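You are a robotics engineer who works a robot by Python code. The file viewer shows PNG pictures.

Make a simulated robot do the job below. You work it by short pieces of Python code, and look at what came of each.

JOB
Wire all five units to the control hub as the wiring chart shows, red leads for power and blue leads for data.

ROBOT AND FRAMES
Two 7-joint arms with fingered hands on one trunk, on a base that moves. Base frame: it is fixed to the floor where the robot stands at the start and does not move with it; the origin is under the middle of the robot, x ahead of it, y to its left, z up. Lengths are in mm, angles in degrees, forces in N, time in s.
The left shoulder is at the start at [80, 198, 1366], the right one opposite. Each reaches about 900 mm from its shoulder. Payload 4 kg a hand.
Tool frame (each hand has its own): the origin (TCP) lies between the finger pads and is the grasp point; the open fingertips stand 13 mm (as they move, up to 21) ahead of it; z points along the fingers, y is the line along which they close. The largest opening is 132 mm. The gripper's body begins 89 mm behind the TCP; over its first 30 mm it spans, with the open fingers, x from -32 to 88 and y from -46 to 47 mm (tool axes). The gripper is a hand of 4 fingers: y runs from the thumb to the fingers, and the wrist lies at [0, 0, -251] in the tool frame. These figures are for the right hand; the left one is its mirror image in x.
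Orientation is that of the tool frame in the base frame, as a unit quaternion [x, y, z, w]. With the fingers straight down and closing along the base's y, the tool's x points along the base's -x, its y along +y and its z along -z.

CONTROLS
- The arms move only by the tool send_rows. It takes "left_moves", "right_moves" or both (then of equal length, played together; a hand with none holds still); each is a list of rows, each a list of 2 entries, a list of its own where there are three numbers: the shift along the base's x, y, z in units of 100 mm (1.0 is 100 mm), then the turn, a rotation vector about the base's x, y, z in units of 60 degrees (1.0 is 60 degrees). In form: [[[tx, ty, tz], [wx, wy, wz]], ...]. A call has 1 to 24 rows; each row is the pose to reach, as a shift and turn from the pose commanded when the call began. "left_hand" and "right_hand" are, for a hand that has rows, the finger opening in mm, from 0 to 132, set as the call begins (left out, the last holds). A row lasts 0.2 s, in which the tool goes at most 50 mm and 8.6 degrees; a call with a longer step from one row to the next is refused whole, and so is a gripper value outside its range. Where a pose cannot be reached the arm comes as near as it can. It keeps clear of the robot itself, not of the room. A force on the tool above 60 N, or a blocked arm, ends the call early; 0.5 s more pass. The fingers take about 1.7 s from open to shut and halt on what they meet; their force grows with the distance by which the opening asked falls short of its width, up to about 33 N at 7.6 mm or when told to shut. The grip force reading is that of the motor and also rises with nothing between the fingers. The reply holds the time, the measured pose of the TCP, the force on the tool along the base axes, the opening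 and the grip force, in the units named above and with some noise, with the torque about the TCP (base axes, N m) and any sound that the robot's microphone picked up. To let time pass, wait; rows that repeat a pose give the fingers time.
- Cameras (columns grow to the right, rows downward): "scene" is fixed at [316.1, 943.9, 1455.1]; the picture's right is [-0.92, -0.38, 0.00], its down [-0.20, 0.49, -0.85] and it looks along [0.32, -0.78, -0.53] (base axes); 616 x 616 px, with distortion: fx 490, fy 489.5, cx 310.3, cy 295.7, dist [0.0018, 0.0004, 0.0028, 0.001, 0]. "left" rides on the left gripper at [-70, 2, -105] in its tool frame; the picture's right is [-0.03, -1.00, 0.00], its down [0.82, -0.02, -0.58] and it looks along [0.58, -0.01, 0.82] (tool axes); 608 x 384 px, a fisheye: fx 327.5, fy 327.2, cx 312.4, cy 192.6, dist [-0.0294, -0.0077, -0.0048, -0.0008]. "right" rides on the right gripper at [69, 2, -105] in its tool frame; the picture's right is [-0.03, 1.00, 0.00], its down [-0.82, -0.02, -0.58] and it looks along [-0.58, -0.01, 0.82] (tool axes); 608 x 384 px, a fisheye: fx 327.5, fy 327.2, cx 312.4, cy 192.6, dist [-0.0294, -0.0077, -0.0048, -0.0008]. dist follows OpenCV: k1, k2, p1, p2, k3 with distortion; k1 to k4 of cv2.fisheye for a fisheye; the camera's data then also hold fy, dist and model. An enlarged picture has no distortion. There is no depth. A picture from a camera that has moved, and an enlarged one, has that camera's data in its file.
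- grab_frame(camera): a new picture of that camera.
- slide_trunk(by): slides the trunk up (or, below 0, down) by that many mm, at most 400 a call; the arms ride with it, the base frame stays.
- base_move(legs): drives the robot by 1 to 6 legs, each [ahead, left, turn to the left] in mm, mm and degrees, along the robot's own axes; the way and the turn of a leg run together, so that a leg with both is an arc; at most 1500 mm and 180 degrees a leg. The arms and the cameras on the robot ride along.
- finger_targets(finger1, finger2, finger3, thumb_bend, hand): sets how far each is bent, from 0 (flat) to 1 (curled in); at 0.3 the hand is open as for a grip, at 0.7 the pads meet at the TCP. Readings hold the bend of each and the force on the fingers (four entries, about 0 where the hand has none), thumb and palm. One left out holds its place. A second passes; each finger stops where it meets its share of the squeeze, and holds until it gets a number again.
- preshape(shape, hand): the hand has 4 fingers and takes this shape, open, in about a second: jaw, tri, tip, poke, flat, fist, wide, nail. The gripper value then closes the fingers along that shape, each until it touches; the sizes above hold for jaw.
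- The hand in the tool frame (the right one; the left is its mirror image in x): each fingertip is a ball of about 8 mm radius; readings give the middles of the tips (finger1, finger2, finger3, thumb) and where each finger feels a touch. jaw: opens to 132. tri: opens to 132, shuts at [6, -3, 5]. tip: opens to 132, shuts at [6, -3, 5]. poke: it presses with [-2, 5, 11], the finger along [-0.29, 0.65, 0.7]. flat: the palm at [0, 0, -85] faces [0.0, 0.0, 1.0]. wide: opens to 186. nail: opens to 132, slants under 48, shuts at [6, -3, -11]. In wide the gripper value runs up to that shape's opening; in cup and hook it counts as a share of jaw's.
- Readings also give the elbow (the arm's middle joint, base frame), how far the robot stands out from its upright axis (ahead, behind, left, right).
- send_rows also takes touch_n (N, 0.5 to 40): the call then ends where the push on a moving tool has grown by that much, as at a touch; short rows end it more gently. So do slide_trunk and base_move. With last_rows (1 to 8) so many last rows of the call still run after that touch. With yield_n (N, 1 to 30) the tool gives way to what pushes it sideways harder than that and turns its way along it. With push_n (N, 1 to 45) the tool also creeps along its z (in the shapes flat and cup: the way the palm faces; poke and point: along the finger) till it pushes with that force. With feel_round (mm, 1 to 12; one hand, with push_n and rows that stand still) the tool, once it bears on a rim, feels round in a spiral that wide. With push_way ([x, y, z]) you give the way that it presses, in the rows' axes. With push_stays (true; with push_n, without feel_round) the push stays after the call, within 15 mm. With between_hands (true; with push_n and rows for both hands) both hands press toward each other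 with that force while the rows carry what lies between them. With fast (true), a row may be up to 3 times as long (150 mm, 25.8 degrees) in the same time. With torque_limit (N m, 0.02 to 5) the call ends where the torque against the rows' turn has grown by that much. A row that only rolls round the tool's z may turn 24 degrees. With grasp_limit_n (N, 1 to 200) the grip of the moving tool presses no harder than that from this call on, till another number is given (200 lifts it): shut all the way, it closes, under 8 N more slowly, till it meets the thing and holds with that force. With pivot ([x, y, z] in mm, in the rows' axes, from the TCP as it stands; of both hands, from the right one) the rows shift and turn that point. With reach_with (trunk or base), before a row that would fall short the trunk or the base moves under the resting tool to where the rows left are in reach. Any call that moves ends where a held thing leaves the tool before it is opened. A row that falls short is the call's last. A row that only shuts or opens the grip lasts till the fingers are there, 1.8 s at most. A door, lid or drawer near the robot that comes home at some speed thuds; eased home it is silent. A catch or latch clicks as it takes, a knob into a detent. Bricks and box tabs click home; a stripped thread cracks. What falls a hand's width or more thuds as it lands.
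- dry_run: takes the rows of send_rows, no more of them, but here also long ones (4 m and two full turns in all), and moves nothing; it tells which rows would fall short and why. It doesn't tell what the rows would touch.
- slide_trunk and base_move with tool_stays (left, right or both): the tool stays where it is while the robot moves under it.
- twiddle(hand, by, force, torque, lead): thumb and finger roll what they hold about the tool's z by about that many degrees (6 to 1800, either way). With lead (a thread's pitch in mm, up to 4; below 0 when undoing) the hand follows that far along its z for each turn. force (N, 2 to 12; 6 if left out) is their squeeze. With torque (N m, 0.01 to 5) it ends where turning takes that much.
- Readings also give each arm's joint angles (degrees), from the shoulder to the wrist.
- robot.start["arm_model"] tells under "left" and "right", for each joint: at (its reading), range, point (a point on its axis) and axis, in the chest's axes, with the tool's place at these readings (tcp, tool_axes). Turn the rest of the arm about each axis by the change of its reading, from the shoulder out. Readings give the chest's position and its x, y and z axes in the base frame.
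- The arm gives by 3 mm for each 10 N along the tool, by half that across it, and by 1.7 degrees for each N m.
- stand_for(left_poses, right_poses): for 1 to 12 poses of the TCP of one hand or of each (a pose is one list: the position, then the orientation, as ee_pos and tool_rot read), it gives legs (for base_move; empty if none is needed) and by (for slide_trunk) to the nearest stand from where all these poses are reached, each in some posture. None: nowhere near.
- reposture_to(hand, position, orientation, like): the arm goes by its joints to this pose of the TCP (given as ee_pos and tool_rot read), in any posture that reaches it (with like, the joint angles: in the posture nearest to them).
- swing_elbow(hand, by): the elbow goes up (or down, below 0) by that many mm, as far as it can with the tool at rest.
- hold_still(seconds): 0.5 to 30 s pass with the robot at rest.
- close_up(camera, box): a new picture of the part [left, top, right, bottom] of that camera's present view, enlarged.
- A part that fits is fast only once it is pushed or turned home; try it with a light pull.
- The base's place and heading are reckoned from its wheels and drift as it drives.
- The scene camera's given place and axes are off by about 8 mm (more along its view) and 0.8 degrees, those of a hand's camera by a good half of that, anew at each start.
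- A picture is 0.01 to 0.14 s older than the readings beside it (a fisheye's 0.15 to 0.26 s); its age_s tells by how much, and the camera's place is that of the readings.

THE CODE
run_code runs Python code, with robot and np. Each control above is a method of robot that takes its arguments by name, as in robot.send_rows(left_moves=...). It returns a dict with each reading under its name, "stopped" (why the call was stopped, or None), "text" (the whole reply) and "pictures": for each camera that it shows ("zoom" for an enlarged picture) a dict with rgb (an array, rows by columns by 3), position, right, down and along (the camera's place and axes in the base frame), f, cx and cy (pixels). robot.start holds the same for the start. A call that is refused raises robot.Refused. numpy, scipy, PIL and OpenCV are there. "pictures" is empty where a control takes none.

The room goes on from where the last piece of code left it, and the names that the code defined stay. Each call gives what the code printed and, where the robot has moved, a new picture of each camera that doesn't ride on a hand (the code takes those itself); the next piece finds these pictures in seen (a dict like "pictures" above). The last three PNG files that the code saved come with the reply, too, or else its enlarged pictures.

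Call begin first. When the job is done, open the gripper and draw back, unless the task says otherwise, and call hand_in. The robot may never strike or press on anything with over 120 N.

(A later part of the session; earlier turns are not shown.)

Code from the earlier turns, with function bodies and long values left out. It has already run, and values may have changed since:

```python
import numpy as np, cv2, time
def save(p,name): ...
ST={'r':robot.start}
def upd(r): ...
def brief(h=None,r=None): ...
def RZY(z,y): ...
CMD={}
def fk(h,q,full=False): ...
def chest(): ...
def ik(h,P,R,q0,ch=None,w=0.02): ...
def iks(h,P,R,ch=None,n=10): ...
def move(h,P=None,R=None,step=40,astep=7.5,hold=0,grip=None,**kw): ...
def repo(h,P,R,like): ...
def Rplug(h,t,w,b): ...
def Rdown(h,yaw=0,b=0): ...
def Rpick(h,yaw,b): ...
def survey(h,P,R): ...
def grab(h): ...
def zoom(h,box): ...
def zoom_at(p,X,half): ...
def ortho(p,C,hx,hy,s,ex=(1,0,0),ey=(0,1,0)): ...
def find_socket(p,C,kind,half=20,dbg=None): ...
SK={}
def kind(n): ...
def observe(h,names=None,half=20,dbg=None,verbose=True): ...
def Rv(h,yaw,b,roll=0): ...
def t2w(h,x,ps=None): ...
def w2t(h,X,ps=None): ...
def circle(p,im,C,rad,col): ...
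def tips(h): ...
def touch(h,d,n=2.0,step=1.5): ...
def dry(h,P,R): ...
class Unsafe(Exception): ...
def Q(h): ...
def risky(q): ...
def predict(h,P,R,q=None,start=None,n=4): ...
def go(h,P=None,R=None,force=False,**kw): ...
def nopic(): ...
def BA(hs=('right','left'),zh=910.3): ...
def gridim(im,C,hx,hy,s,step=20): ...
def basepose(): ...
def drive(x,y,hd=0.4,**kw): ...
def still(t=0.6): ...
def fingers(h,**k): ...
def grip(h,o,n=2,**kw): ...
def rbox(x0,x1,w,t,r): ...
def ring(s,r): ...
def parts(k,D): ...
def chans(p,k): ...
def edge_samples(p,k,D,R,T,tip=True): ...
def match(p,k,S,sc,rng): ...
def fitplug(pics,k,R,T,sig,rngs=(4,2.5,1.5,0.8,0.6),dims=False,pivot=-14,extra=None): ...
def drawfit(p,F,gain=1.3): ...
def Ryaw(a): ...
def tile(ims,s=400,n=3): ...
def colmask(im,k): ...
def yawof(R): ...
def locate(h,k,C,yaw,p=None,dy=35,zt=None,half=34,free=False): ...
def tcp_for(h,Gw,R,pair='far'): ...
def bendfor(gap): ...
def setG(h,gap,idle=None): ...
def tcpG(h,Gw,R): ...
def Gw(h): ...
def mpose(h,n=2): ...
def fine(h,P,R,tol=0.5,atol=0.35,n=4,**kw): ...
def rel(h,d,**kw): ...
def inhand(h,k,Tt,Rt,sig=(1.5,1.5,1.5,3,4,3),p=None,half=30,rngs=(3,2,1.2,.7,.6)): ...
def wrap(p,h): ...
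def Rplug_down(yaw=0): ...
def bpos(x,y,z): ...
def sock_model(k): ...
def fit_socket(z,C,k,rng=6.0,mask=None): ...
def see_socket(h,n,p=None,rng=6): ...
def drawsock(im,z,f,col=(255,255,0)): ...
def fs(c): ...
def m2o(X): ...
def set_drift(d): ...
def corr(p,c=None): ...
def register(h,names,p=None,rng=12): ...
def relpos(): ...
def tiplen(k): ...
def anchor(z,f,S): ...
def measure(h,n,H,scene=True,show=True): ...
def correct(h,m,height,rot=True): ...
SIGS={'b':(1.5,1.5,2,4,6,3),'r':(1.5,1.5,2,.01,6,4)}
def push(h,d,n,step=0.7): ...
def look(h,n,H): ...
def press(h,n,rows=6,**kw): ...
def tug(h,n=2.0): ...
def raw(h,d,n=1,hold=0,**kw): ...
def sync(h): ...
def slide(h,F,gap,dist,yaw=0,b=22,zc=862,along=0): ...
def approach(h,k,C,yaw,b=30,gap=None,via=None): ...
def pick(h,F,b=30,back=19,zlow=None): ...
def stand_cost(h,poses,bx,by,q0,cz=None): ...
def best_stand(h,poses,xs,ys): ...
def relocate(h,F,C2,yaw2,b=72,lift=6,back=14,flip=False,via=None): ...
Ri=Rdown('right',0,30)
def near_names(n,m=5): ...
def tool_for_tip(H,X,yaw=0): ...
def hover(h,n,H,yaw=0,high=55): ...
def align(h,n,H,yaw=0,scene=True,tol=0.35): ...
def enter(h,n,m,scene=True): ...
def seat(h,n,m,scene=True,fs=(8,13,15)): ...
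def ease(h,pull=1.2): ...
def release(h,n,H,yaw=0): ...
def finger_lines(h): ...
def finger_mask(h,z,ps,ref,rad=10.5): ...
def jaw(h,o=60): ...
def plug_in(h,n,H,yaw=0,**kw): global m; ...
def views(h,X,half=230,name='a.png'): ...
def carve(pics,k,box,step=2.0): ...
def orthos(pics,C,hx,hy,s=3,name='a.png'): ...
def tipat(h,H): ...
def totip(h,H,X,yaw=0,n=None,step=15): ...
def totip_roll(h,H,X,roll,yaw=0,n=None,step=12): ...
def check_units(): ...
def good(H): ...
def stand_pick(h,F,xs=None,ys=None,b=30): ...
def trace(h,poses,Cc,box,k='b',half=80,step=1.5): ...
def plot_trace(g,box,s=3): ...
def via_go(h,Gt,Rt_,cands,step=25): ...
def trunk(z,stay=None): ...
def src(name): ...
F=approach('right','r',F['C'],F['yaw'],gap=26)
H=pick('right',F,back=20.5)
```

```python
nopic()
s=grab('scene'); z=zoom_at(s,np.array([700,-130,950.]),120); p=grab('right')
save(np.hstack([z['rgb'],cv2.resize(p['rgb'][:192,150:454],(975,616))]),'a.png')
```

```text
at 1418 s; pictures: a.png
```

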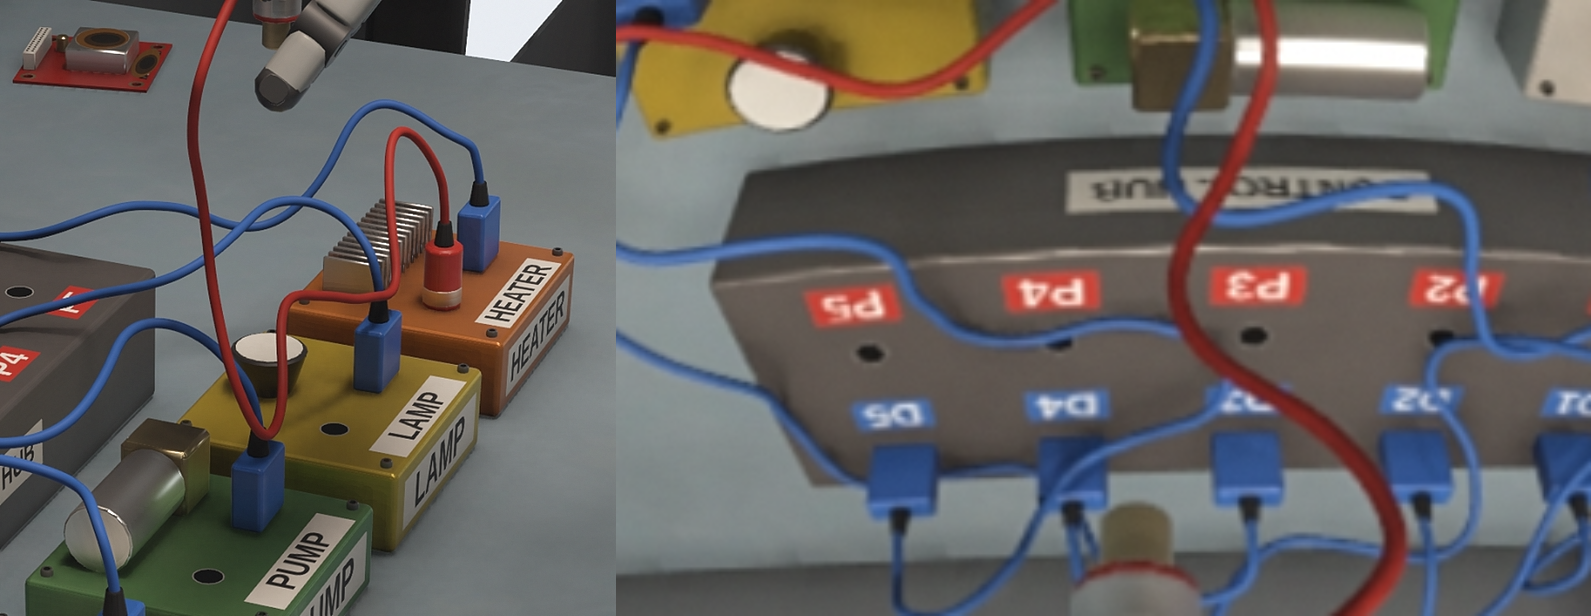

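```python
nopic()
trunk(1430)
sync('right'); print(brief('right'))
P,R=CMD['right']; go('right',[675,-150,P[2]],R,step=15)
still(0.8)
s=grab('scene'); z=zoom_at(s,np.array([720,-160,1000.]),190); p=grab('right')
save(np.hstack([z['rgb'],cv2.resize(p['rgb'],(975,616))]),'a.png'); print(brief('right'))
```

```text
chest [153.4, -167.8, 1428.1] None
right t 1420.2 pos [681.9, -90.3, 1197.9] z [0.5, -0.002, -0.866] y [0.001, 1.0, -0.002] F [0.5, 0.7, 0.0] T [-0.01, 0.01, -0.01] open 190.4 gf 11.3 ff [0.0, 11.1, 11.1, 0.1, 0.0, 0.0] J [-39.8, -3.6, 78.9, 53.5, 28.5, -131.5, -10.3] stop None
None
right t 1422.4 pos [676.3, -150.6, 1197.5] z [0.5, -0.002, -0.866] y [0.001, 1.0, -0.002] F [0.3, 0.3, -0.8] T [0.03, -0.01, 0.03] open 190.4 gf 11.5 ff [0.0, 11.1, 11.0, 0.1, 0.0, 0.1] J [-33.3, -14.7, 84.2, 61.9, 32.3, -133.1, -14.9] stop None
None
at 1422 s; pictures: scene, a.png
```

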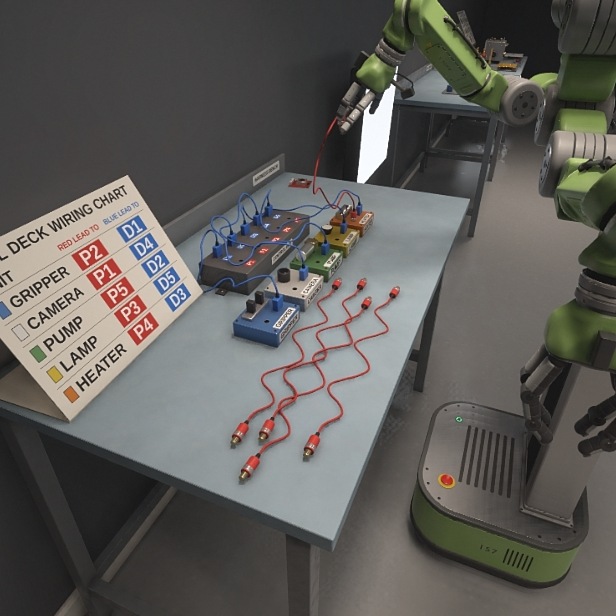

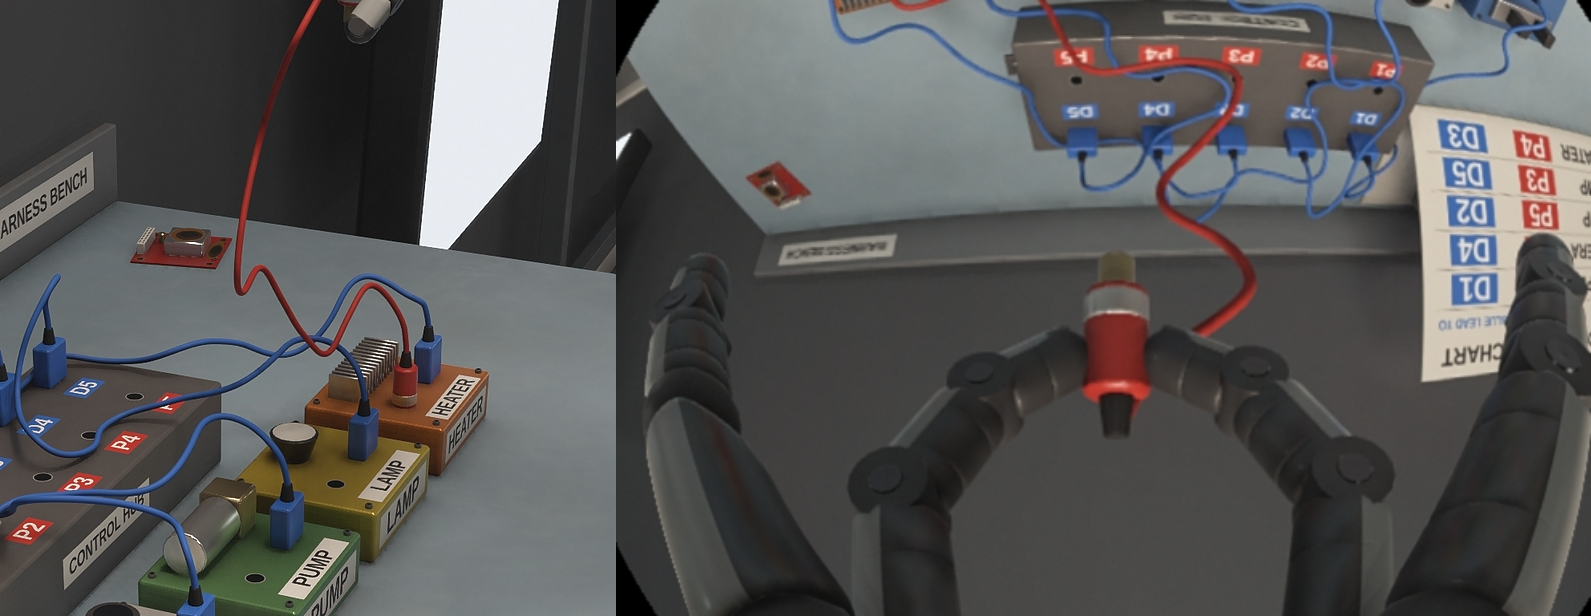

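```python
nopic()
sync('right'); go('right',[700,-270,1190],Ri,step=25)
drive(188,-95)
sync('right'); print(brief('right'))
go('right',tcpG('right',[815,-215,1165],Ri),Ri,step=25)
trunk(1345)
sync('right'); print(brief('right'))
go('right',tcpG('right',[825,-190,1030],Ri),Ri,step=20)
still(0.8)
s=grab('scene'); z=zoom_at(s,np.array([820,-160,950.]),190); p=grab('right')
save(np.hstack([z['rgb'],cv2.resize(p['rgb'],(975,616))]),'a.png'); print(brief('right'))
```

```text
base [186.1, -93.8, 0.9] None
right t 1426.8 pos [734.5, -195.0, 1191.8] z [0.499, 0.0, -0.867] y [0.0, 1.0, 0.0] F [0.3, 0.2, -1.2] T [0.01, -0.03, 0.02] open 190.4 gf 10.7 ff [0.0, 11.1, 11.1, 0.0, 0.0, 0.0] J [-15.1, -22.1, 85.1, 69.9, 39.4, -130.6, -30.6] stop None
None
chest [189.4, -92.6, 1344.6] None
right t 1430.2 pos [795.9, -212.3, 1076.3] z [0.497, 0.0, -0.868] y [0.0, 1.0, 0.0] F [0.5, 0.5, -0.8] T [-0.03, -0.04, 0.0] open 190.4 gf 10.9 ff [0.0, 11.2, 11.0, 0.1, 0.0, 0.1] J [-9.9, -8.9, 73.4, 62.5, 35.8, -120.4, -40.2] stop None
None
right t 1431.9 pos [806.9, -190.9, 1025.5] z [0.502, 0.0, -0.865] y [0.0, 1.0, 0.0] F [0.4, 0.3, -0.7] T [0.02, 0.0, 0.0] open 190.4 gf 11.0 ff [0.1, 11.2, 11.0, 0.1, 0.1, 0.0] J [-12.7, -8.0, 66.1, 62.0, 29.0, -110.4, -42.5] stop None
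None
at 1432 s; pictures: scene, a.png
```

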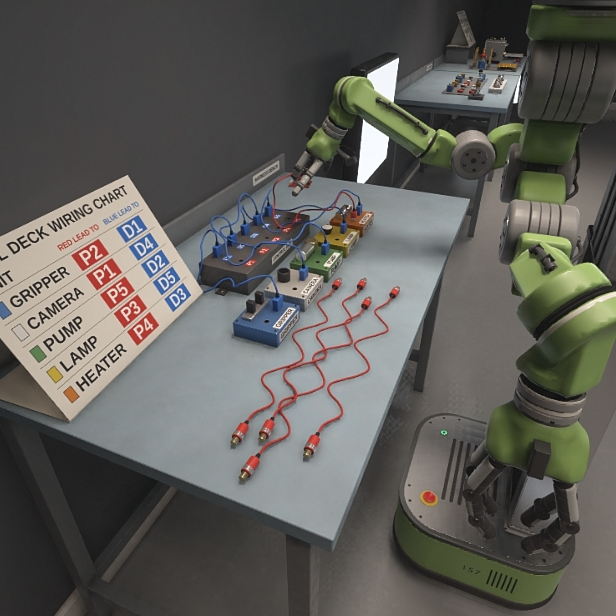

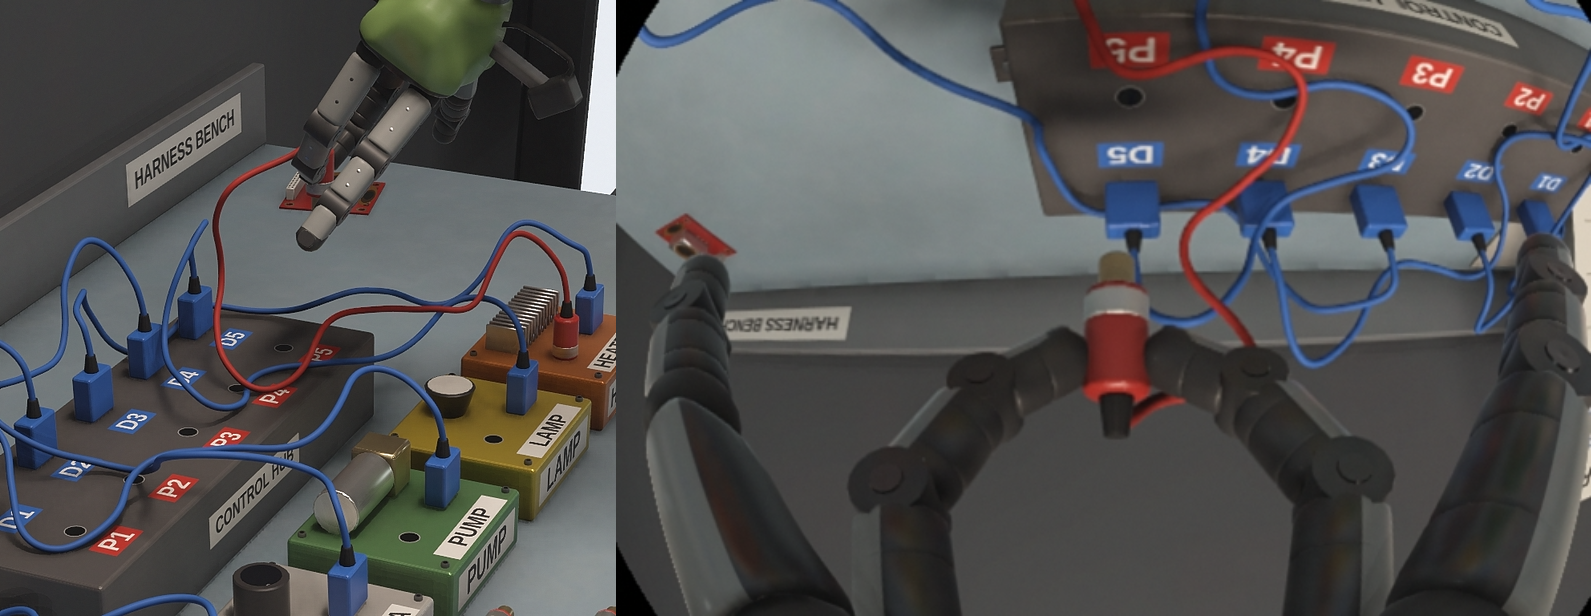

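```python
nopic()
sync('right')
go('right',tcpG('right',[845,-100,1045],Ri),Ri,step=20)
still(0.8)
p=grab('right'); H=inhand('right','r',H['Tt'],H['Rt'],sig=SIGS['r'],p=p)
register('right',['P5','P3','P2'],p,14)
s=grab('scene'); z=zoom_at(s,np.array([820,-140,950.]),170)
save(np.hstack([z['rgb'],cv2.resize(p['rgb'],(975,616))]),'a.png'); print(brief('right')); print(SK['P4'])
```

```text
inhand G@ [-17.5  -0.5  -0.3] b 29.4 side 0.9 dx [ 0.   0.   0.1  0.  -0.5 -0.   0. ] fit 104 107 0.06
drift [1.26 0.17 0.22] ['P5', 'P3'] res 0.12
right t 1434.7 pos [828.6, -97.9, 1038.0] z [0.5, 0.0, -0.866] y [0.0, 1.0, 0.0] F [0.5, -0.8, -0.4] T [0.0, -0.01, 0.01] open 190.4 gf 11.1 ff [0.1, 11.1, 11.1, 0.0, 0.1, 0.0] J [-23.0, 5.2, 61.9, 50.9, 23.6, -109.4, -33.7] stop None
None
[ 848.59 -118.95  910.13]
at 1435 s; pictures: scene, a.png
```

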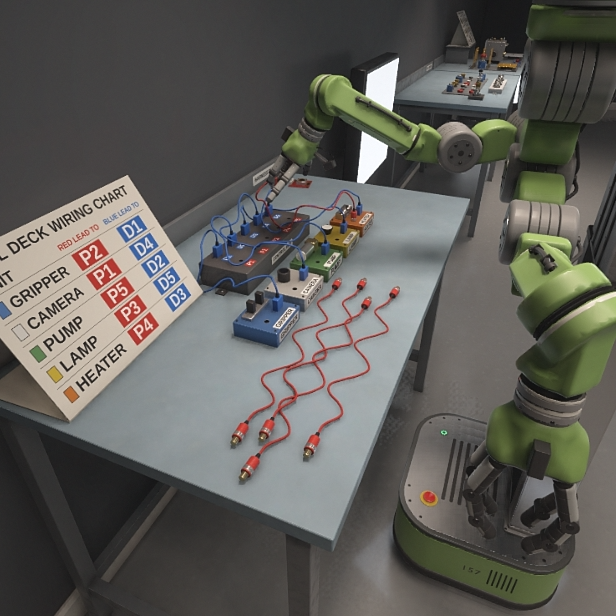

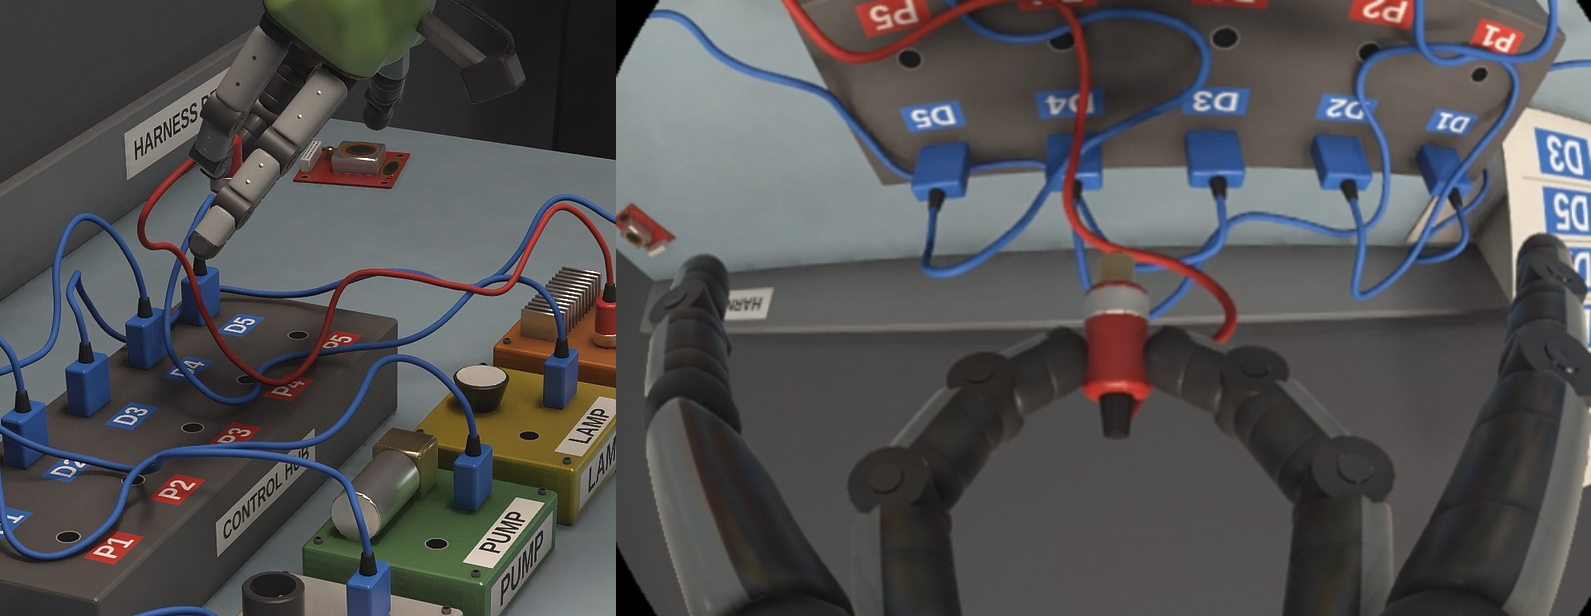

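```python
nopic()
def two(X,half=110,name='a.png',h='right'):
    still(0.5); p=grab(h); z=zoom_at(grab('scene'),np.array(X,float),half)
    save(np.hstack([z['rgb'],cv2.resize(p['rgb'],(975,616),interpolation=cv2.INTER_CUBIC)]),name); return p
totip('right',H,SK['P4']+[12,-28,90],0)
totip('right',H,SK['P4']+[12,-28,40],0,n=3)
p=two(SK['P4']+[0,0,30]); print(brief('right'))
```

```text
at [ 862.8 -147.6  948. ] stopped False [0.6, 0.0, -0.5]
right t 1440.3 pos [844.9, -146.6, 972.1] z [0.493, -0.017, -0.87] y [0.003, 1.0, -0.018] F [0.0, 0.6, 0.0] T [0.0, -0.04, -0.02] open 190.4 gf 11.2 ff [0.0, 11.1, 11.2, 0.0, 0.0, 0.0] J [-17.2, 3.4, 55.3, 51.3, 20.5, -98.5, -43.1] stop None
None
at 1440 s; pictures: scene, a.png
```

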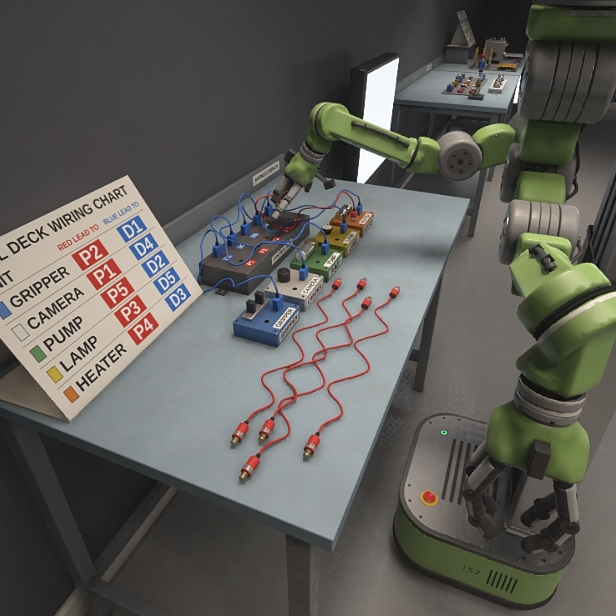

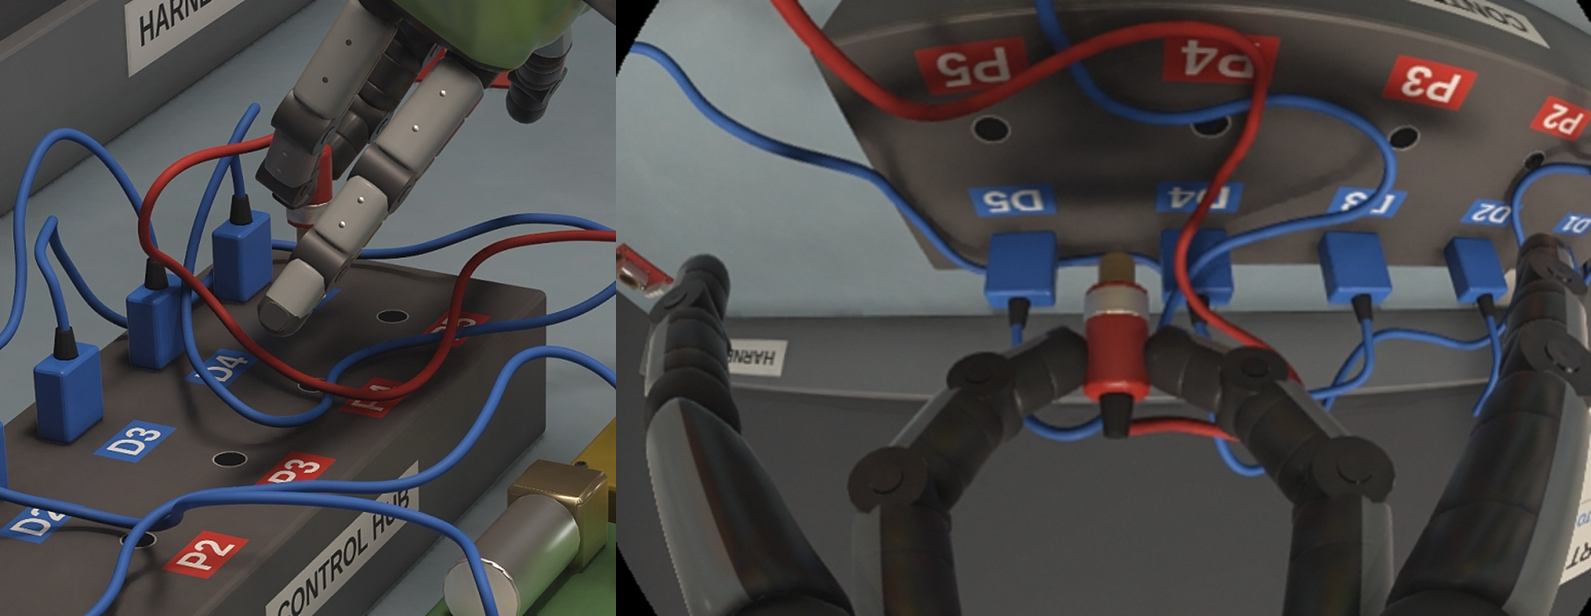

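```python
nopic()
totip('right',H,SK['P4']+[13,-18,6],0,n=3)
totip('right',H,SK['P4']+[-6,4,6],0,n=3)
totip('right',H,SK['P4']+[0,0,7],0,n=3)
p=two(SK['P4']+[0,0,20],70); print(brief('right'))
m=measure('right','P4',H,True)
```

```text
at [ 862.  -137.9  914.8] stopped False [0.4, -1.1, 0.0]
at [ 843.8 -115.6  915.4] stopped False [0.3, -0.4, 0.0]
at [ 849.5 -119.2  915.4] stopped False [-0.4, 0.1, 0.8]
right t 1447.1 pos [831.6, -118.1, 939.5] z [0.493, -0.017, -0.87] y [0.003, 1.0, -0.018] F [-0.1, 0.1, -0.9] T [0.04, 0.03, 0.01] open 190.4 gf 11.8 ff [0.0, 11.1, 11.0, 0.0, 0.0, 0.0] J [-21.0, 2.4, 52.5, 50.9, 16.6, -93.8, -40.7] stop None
None
tip [0.7, -0.4, 5.2] tilt [0.7, 0.6, 0.0] sock 26 edges [109, 63] slide -0.2
at 1448 s; pictures: scene, a.png
```

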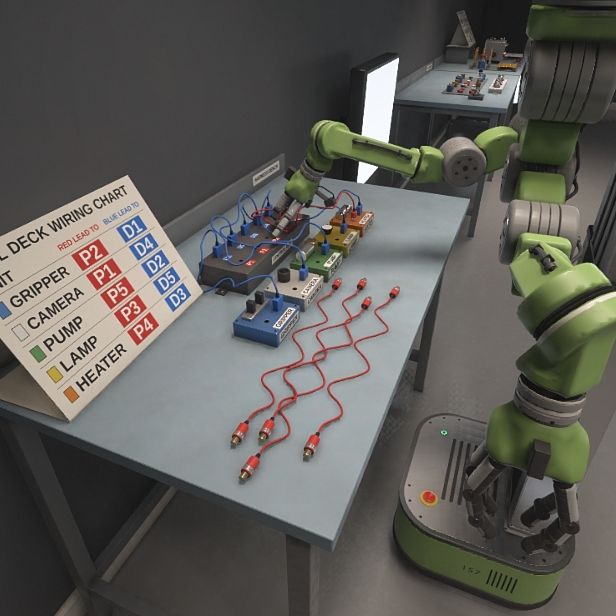

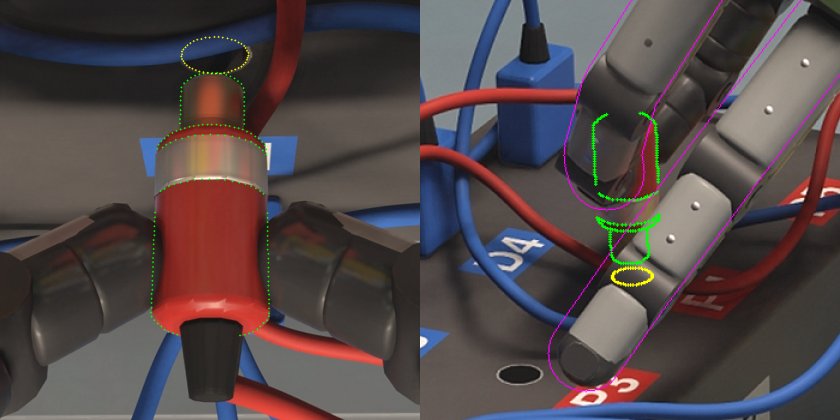

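```python
nopic()
m=align('right','P4',m['H'],0,first=False)
m=enter('right','P4',m)
```

```text
tip [0.7, -0.4, 5.2] tilt [0.7, 0.7, 0.0] sock 26 edges [109, 63] slide -0.2
tip [1.3, -0.1, 4.8] tilt [0.6, 0.3, 0.0] sock 25 edges [110, 63] slide -0.0
anchor P3
tip [0.0, 1.1, 5.0] tilt [0.5, 0.5, 0.0] sock 48 edges [110, 57] slide -1.6
anchor P3
tip [0.0, 0.7, 4.7] tilt [0.5, 0.5, 0.0] sock 48 edges [109, 57] slide -1.5
anchor P3
tip [-0.3, -0.9, 4.2] tilt [0.4, 0.3, 0.0] sock 48 edges [108, 55] slide -1.9
anchor P3
tip [-0.0, 0.4, 4.8] tilt [0.6, 0.5, 0.0] sock 48 edges [110, 57] slide -1.1
down True [0.2, 0.8, 0.9]
press 3 None [-0.1  0.  -1.1] [-1.1, -0.6, 0.5] [0.0, 11.7, 11.3, 0.0] []
anchor P3
tip [-0.5, -0.5, 1.0] tilt [1.0, 0.1, 0.0] sock 48 edges [102, 62] slide 0.0
anchor P3
tip [-0.6, 0.1, 3.3] tilt [0.9, 0.2, 0.0] sock 48 edges [109, 58] slide -1.9
anchor P3
tip [1.2, -0.5, 2.6] tilt [0.5, 0.2, 0.0] sock 48 edges [106, 59] slide -1.1
down True [-0.2, 0.1, 0.9]
press 3 None [-0.2  0.2 -0.4] [-0.5, -0.2, 2.6] [0.1, 10.3, 10.3, 0.0] []
anchor P3
tip [-0.2, 0.2, -2.9] tilt [-2.6, -0.2, -0.0] sock 48 edges [100, 47] slide -0.8
at 1469 s; pictures: scene, a.png
```

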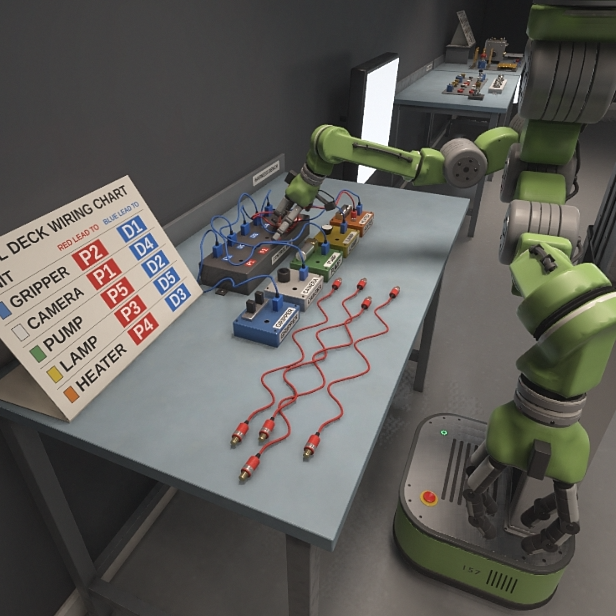

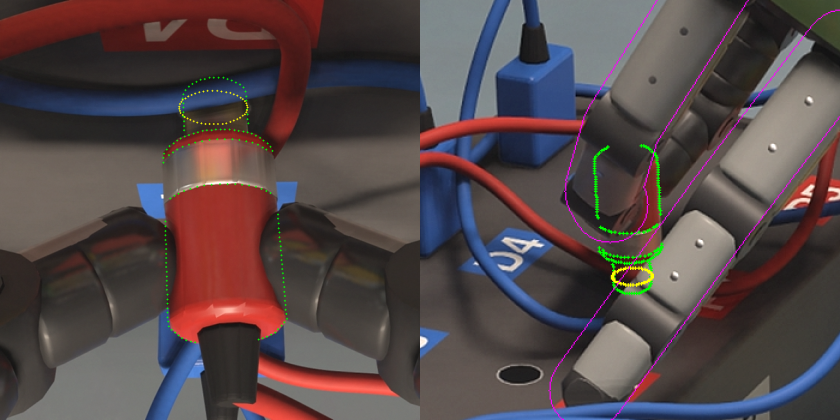

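```python
nopic()
H=seat('right','P4',m)
```

```text
press 8 [-0.4, 1.4, 6.2] [] None
anchor P3
tip [3.2, 1.9, -7.7] tilt [-3.8, -0.3, -0.0] sock 48 edges [83, 19] slide -1.3
press 13 [-1.1, 1.6, 11.6] [] None
anchor P3
tip [0.1, 0.1, -7.0] tilt [-3.4, 0.3, 0.0] sock 48 edges [90, 35] slide -2.5
press 15 [0.1, 1.4, 13.2] [] None
anchor P3
tip [-0.1, 0.2, -8.9] tilt [-2.8, 1.0, 0.0] sock 48 edges [95, 48] slide -2.8
inhand G@ [-13.8   2.4  -1.2] b 31.8 side -2.5 dx [-0.1 -0.1  0.  -0.  -0.2  0.3  0. ] fit 77 94 0.05
shoulder above top [-0.3 -0.4  0.9]
Traceback (most recent call last):
  File "code147", line 2, in <module>
    H=seat('right','P4',m)
Unsafe: no snap
at 1476 s; pictures: scene, a.png
```

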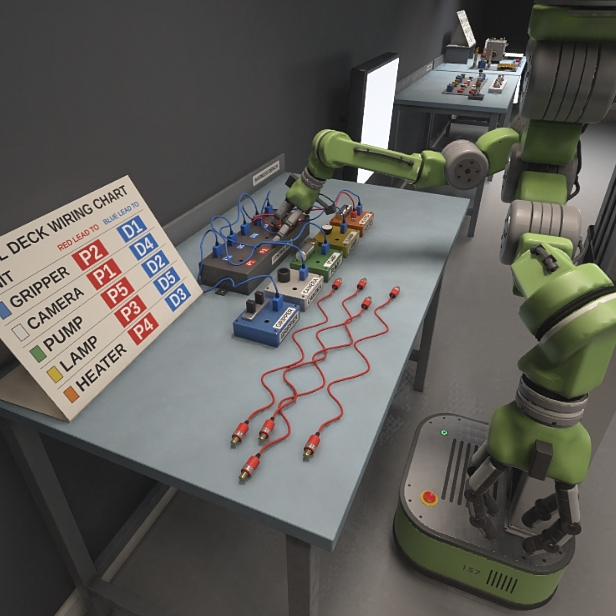

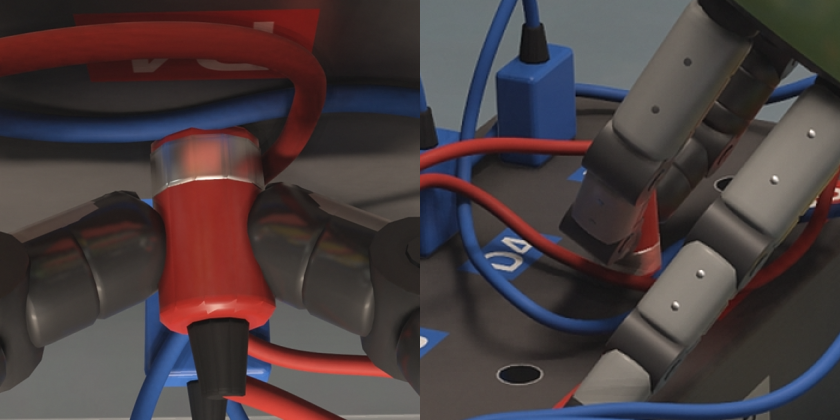

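```python
nopic()
r=still(0.5); print(brief('right')); print(r.get('right_touch'), r['right_fingertips'], tips('right').round(1))
p=grab('right'); s=grab('scene')
z1=zoom_at(p,SK['P4']+[0,0,6],26); z2=zoom_at(s,SK['P4']+[0,0,10],45)
save(np.hstack([z1['rgb'],z2['rgb']]),'a.png')
print(r['text'][-900:])
```

```text
right t 1476.1 pos [830.5, -118.6, 920.3] z [0.509, -0.009, -0.861] y [-0.001, 1.0, -0.011] F [1.0, 0.2, 13.4] T [0.05, -0.19, 0.0] open 190.4 gf 12.3 ff [0.0, 12.8, 12.3, 0.0, 0.1, 0.1] J [-20.7, 1.9, 50.3, 50.9, 14.6, -88.9, -42.2] stop None
None
[None, [-17.5, 10.6, 4.6], [-19.5, -6.3, 0.6], None] [[17.6, 104.2, -13.6], [-18.3, 13.3, 2.1], [-18.0, -10.6, 1.4], [17.8, -102.0, -12.0]] [[ 808.3  -14.4  921.9]
 [ 847.3 -105.2  927.7]
 [ 846.7 -129.1  928.4]
 [ 809.2 -220.6  922.7]]
Traceback (most recent call last):
  File "code148", line 5, in <module>
    save(np.hstack([z1['rgb'],z2['rgb']]),'a.png')
         ~~~~~~~~~^^^^^^^^^^^^^^^^^^^^^^^
ValueError: all the input array dimensions except for the concatenation axis must match exactly, but along dimension 0, the array at index 0 has size 608 and the array at index 1 has size 616
at 1476 s; pictures: scene
```

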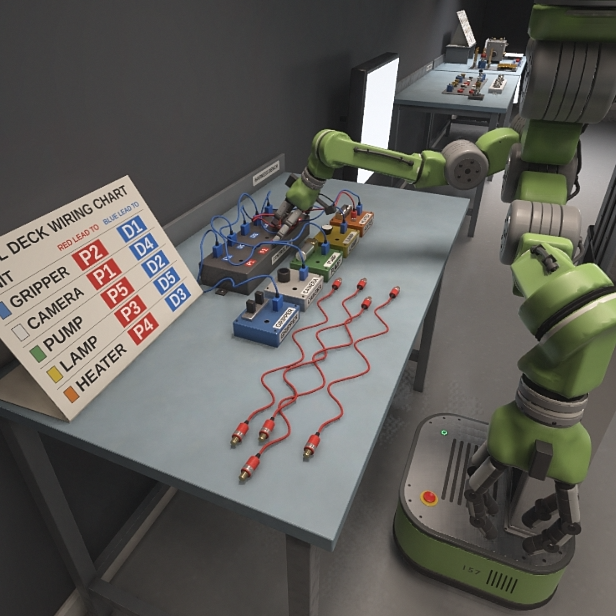

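```python
nopic()
save(np.hstack([cv2.resize(z1['rgb'],(616,616)),z2['rgb']]),'a.png')
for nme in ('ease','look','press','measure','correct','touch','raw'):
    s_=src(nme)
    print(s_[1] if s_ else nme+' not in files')
```

```text
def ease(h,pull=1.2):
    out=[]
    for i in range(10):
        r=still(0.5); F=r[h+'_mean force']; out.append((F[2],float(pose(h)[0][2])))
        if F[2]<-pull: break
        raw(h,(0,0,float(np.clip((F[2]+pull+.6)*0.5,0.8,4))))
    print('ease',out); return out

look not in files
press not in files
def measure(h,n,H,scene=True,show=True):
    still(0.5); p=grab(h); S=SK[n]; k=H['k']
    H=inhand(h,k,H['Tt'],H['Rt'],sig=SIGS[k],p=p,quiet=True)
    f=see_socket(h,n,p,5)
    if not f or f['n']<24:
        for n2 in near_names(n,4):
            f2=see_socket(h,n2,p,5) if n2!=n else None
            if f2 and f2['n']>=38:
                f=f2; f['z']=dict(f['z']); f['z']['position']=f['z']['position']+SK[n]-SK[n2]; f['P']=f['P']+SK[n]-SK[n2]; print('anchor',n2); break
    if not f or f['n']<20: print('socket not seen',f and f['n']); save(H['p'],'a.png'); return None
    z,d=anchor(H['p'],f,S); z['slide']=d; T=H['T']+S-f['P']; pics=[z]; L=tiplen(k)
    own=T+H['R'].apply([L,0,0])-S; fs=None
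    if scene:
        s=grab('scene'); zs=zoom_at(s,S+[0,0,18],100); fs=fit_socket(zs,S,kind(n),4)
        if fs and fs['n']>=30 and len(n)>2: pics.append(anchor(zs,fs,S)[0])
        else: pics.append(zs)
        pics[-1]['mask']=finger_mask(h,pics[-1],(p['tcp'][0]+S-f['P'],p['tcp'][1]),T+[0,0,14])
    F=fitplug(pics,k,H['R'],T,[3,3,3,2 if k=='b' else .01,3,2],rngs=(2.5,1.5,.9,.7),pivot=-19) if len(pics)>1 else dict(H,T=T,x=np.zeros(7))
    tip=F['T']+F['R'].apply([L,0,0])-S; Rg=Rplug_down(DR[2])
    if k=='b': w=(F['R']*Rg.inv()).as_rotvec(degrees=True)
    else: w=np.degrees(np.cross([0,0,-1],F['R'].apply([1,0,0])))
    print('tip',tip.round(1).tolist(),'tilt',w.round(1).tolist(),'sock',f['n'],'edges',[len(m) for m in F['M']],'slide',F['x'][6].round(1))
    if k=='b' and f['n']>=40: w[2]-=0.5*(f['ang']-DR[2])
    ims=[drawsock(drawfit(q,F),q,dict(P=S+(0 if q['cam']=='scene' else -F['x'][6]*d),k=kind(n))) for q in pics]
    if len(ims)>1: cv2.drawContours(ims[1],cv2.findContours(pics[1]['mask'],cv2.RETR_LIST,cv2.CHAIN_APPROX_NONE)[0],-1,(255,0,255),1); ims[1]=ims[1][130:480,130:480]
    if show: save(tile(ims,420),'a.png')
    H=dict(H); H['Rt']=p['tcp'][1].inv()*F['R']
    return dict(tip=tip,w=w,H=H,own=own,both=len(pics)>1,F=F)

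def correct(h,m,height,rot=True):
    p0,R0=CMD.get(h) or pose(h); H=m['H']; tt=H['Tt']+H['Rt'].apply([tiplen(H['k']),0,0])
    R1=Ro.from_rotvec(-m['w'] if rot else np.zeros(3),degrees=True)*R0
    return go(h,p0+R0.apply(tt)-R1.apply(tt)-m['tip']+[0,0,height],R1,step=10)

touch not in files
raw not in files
at 1476 s; pictures: a.png
```

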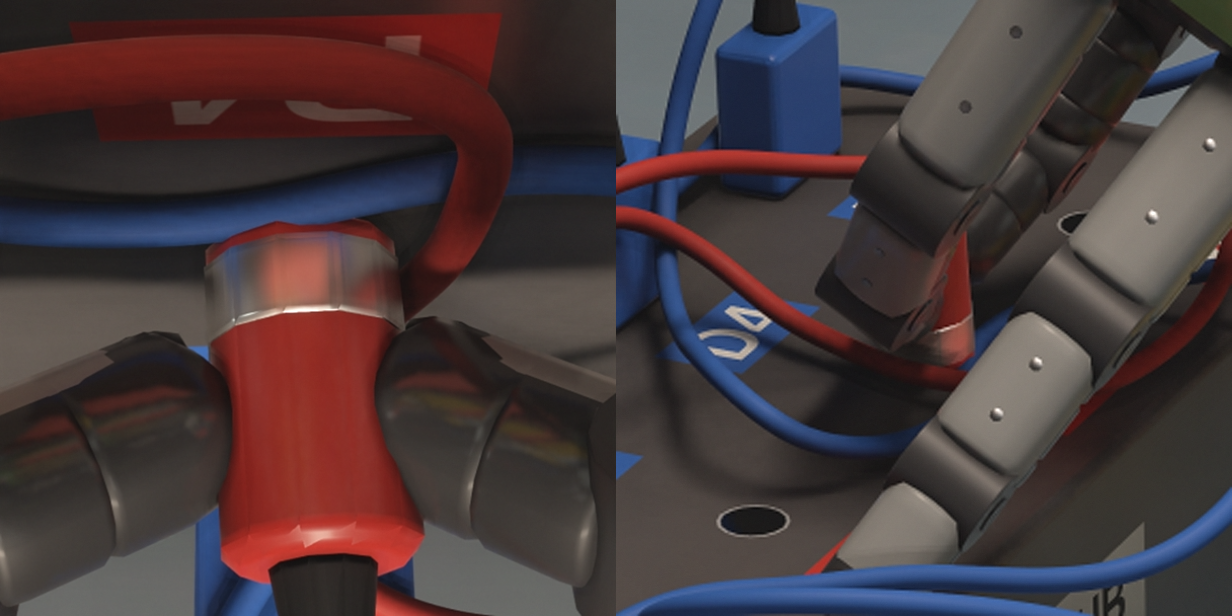

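```python
nopic()
import dis
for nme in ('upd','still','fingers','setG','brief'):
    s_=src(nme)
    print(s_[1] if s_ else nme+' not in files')
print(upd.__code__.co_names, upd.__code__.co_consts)
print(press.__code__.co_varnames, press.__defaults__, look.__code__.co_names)
raw('right',(0,0.0,2.5)); r=still(0.5); print(r['right_mean force'])
H=look('right','P4',m['H'])
```

```text
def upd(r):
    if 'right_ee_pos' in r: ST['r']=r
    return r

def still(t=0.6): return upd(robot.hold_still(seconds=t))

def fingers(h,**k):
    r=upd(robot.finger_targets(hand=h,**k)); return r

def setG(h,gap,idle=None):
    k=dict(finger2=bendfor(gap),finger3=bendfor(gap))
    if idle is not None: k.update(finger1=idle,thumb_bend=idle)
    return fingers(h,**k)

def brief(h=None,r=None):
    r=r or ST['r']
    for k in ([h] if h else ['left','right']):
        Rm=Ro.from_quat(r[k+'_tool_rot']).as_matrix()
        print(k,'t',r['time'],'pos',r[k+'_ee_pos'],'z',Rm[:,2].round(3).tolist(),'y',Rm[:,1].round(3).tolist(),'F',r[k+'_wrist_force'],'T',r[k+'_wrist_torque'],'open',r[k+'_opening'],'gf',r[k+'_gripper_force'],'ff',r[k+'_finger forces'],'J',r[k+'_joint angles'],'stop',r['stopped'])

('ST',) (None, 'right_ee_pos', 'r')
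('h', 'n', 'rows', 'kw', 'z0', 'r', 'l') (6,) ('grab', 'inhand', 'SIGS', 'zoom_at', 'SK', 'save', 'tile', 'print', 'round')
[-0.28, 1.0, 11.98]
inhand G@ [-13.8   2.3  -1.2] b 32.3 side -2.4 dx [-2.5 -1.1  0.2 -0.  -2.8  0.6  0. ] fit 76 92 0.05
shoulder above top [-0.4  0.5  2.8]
at 1477 s; pictures: scene, a.png
```

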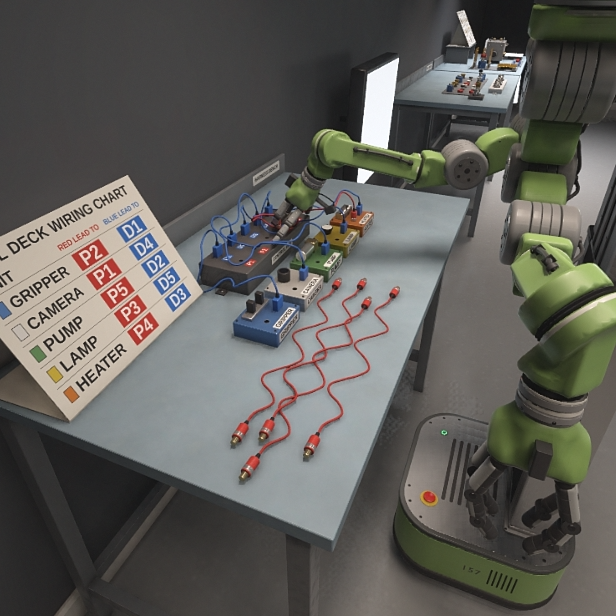

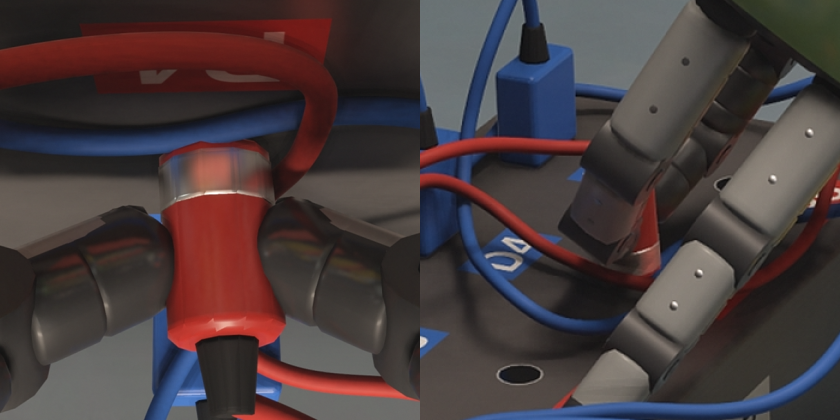

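```python
nopic()
HEARD=[]
def upd(r):
    if 'right_ee_pos' in r: ST['r']=r
    for l in r.get('text','').split('\n'):
        if 'heard' in l: HEARD.append((r.get('time'),l)); print('HEARD',r.get('time'),l)
    return r
o=ease('right',pull=0.3)
H=look('right','P4',H)
p=grab('right'); s=grab('scene')
z1=zoom_at(p,SK['P4']+[0,0,6],26); z2=zoom_at(s,SK['P4']+[0,0,10],45)
save(np.hstack([cv2.resize(z1['rgb'],(616,616)),z2['rgb']]),'a.png'); brief('right')
```

```text
ease [(12.12, 920.3), (8.22, 920.6), (3.57, 922.7), (1.74, 923.1), (-0.2, 923.6), (-1.67, 924.0)]
inhand G@ [-15.8   2.9  -0.3] b 30.0 side -0.8 dx [ 2.  -0.5 -0.7  0.   2.4 -1.6  0. ] fit 89 94 0.07
shoulder above top [-0.9 -0.2  1.6]
right t 1482.3 pos [830.9, -120.1, 924.0] z [0.491, -0.014, -0.871] y [-0.002, 1.0, -0.017] F [1.4, 2.8, -1.5] T [0.0, 0.03, 0.03] open 190.4 gf 9.8 ff [0.0, 10.7, 8.2, 0.1, 0.0, 0.1] J [-20.7, 2.0, 51.3, 50.5, 15.7, -91.3, -41.7] stop None
at 1482 s; pictures: scene, a.png
```

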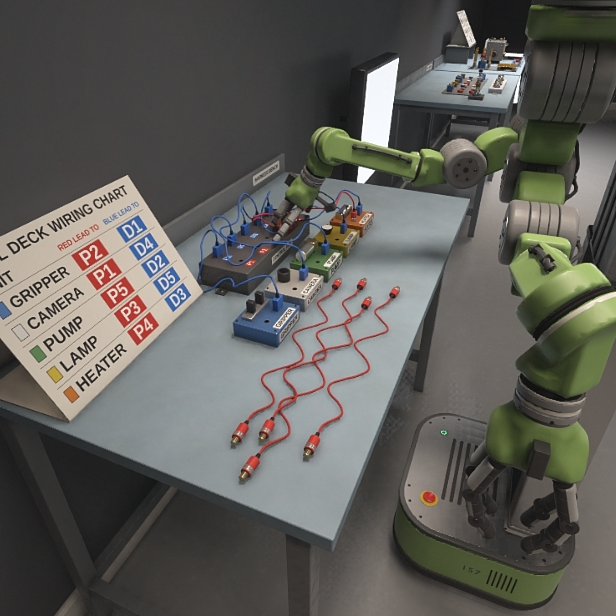

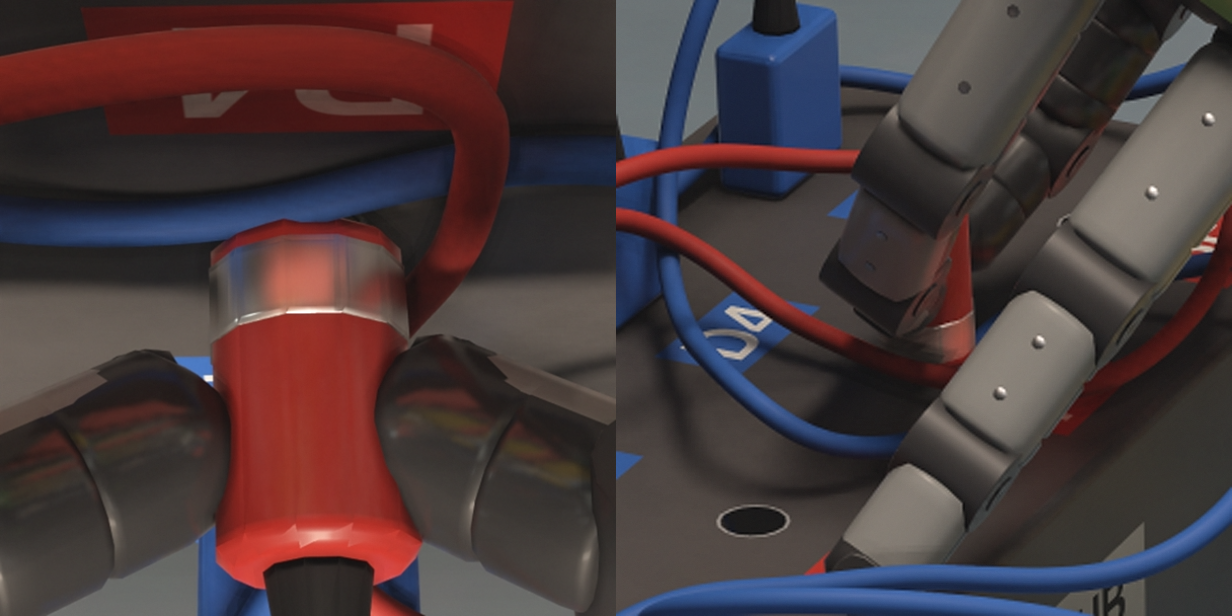

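```python
nopic()
r=touch('right',(0,0.8,15),n=6,step=1.5); print(r['stopped'],r['right_wrist_force'])
m=measure('right','P4',H,True); H=m['H']; brief('right')
```

```text
None [0.0, -0.6, 0.6]
tip [0.1, -0.3, 7.9] tilt [-1.8, 1.2, 0.0] sock 32 edges [111, 62] slide 0.1
right t 1485.3 pos [830.5, -119.4, 941.0] z [0.491, -0.014, -0.871] y [-0.002, 1.0, -0.017] F [-0.1, 0.8, 0.2] T [0.01, 0.01, -0.01] open 190.4 gf 9.7 ff [0.0, 9.5, 9.5, 0.0, 0.0, 0.1] J [-20.7, 2.1, 53.0, 50.7, 16.7, -93.9, -40.9] stop None
at 1485 s; pictures: scene, a.png
```

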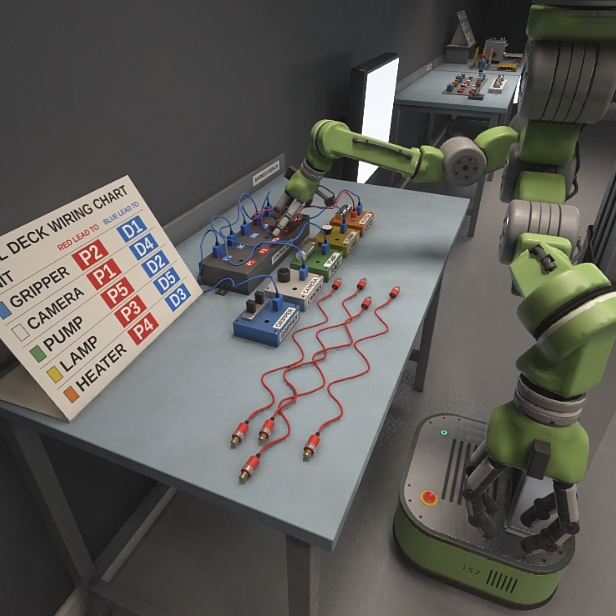

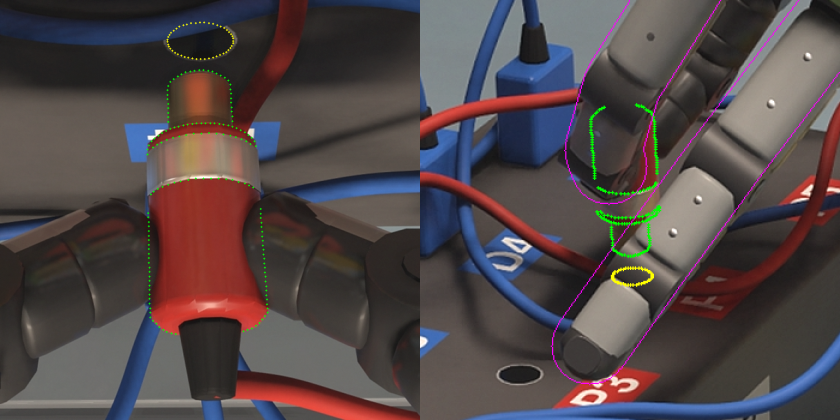

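```python
nopic()
r=fingers('right',finger2=0.85,finger3=0.85); print(r['right_finger forces'])
m=measure('right','P4',H,True); H=m['H']; sync('right')
correct('right',m,6.0,rot=True); rel('right',(4,-13,0),step=8); still(0.5)
r=touch('right',(0,0,-8),n=1.5,step=0.6); print(r['stopped'],r['right_wrist_force'])
raw('right',(0,0,0.9)); r=still(0.5); print(r['right_mean force'], r['right_ee_pos'])
r=touch('right',(-28,0,0),n=3,step=2); print(r['stopped'],r['right_wrist_force'], r['right_ee_pos'])
still(1.0)
p=grab('right'); s=grab('scene')
z1=zoom_at(p,SK['P4']+[-15,-5,8],50); z2=zoom_at(s,SK['P4']+[0,0,10],75)
save(np.hstack([cv2.resize(z1['rgb'],(616,616)),z2['rgb']]),'a.png'); brief('right')
```

```text
[0.1, 11.3, 11.3, 0.1, 0.0, 0.0]
tip [0.1, -0.7, 8.0] tilt [-2.8, 1.0, 0.0] sock 32 edges [113, 62] slide 0.1
None [0.0, 0.8, 1.5]
[-0.12, -0.03, -0.01] [833.2, -133.9, 932.1]
None [0.5, 0.4, 1.5] [804.5, -134.1, 931.2]
right t 1497.3 pos [804.5, -134.0, 931.3] z [0.511, 0.029, -0.859] y [-0.001, 0.999, 0.033] F [0.3, -0.2, 1.3] T [-0.01, -0.03, 0.0] open 187.6 gf 11.8 ff [0.0, 11.7, 11.8, 0.0, 0.0, 0.0] J [-19.3, -7.2, 56.0, 57.7, 18.6, -91.9, -42.3] stop None
at 1497 s; pictures: scene, a.png
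```

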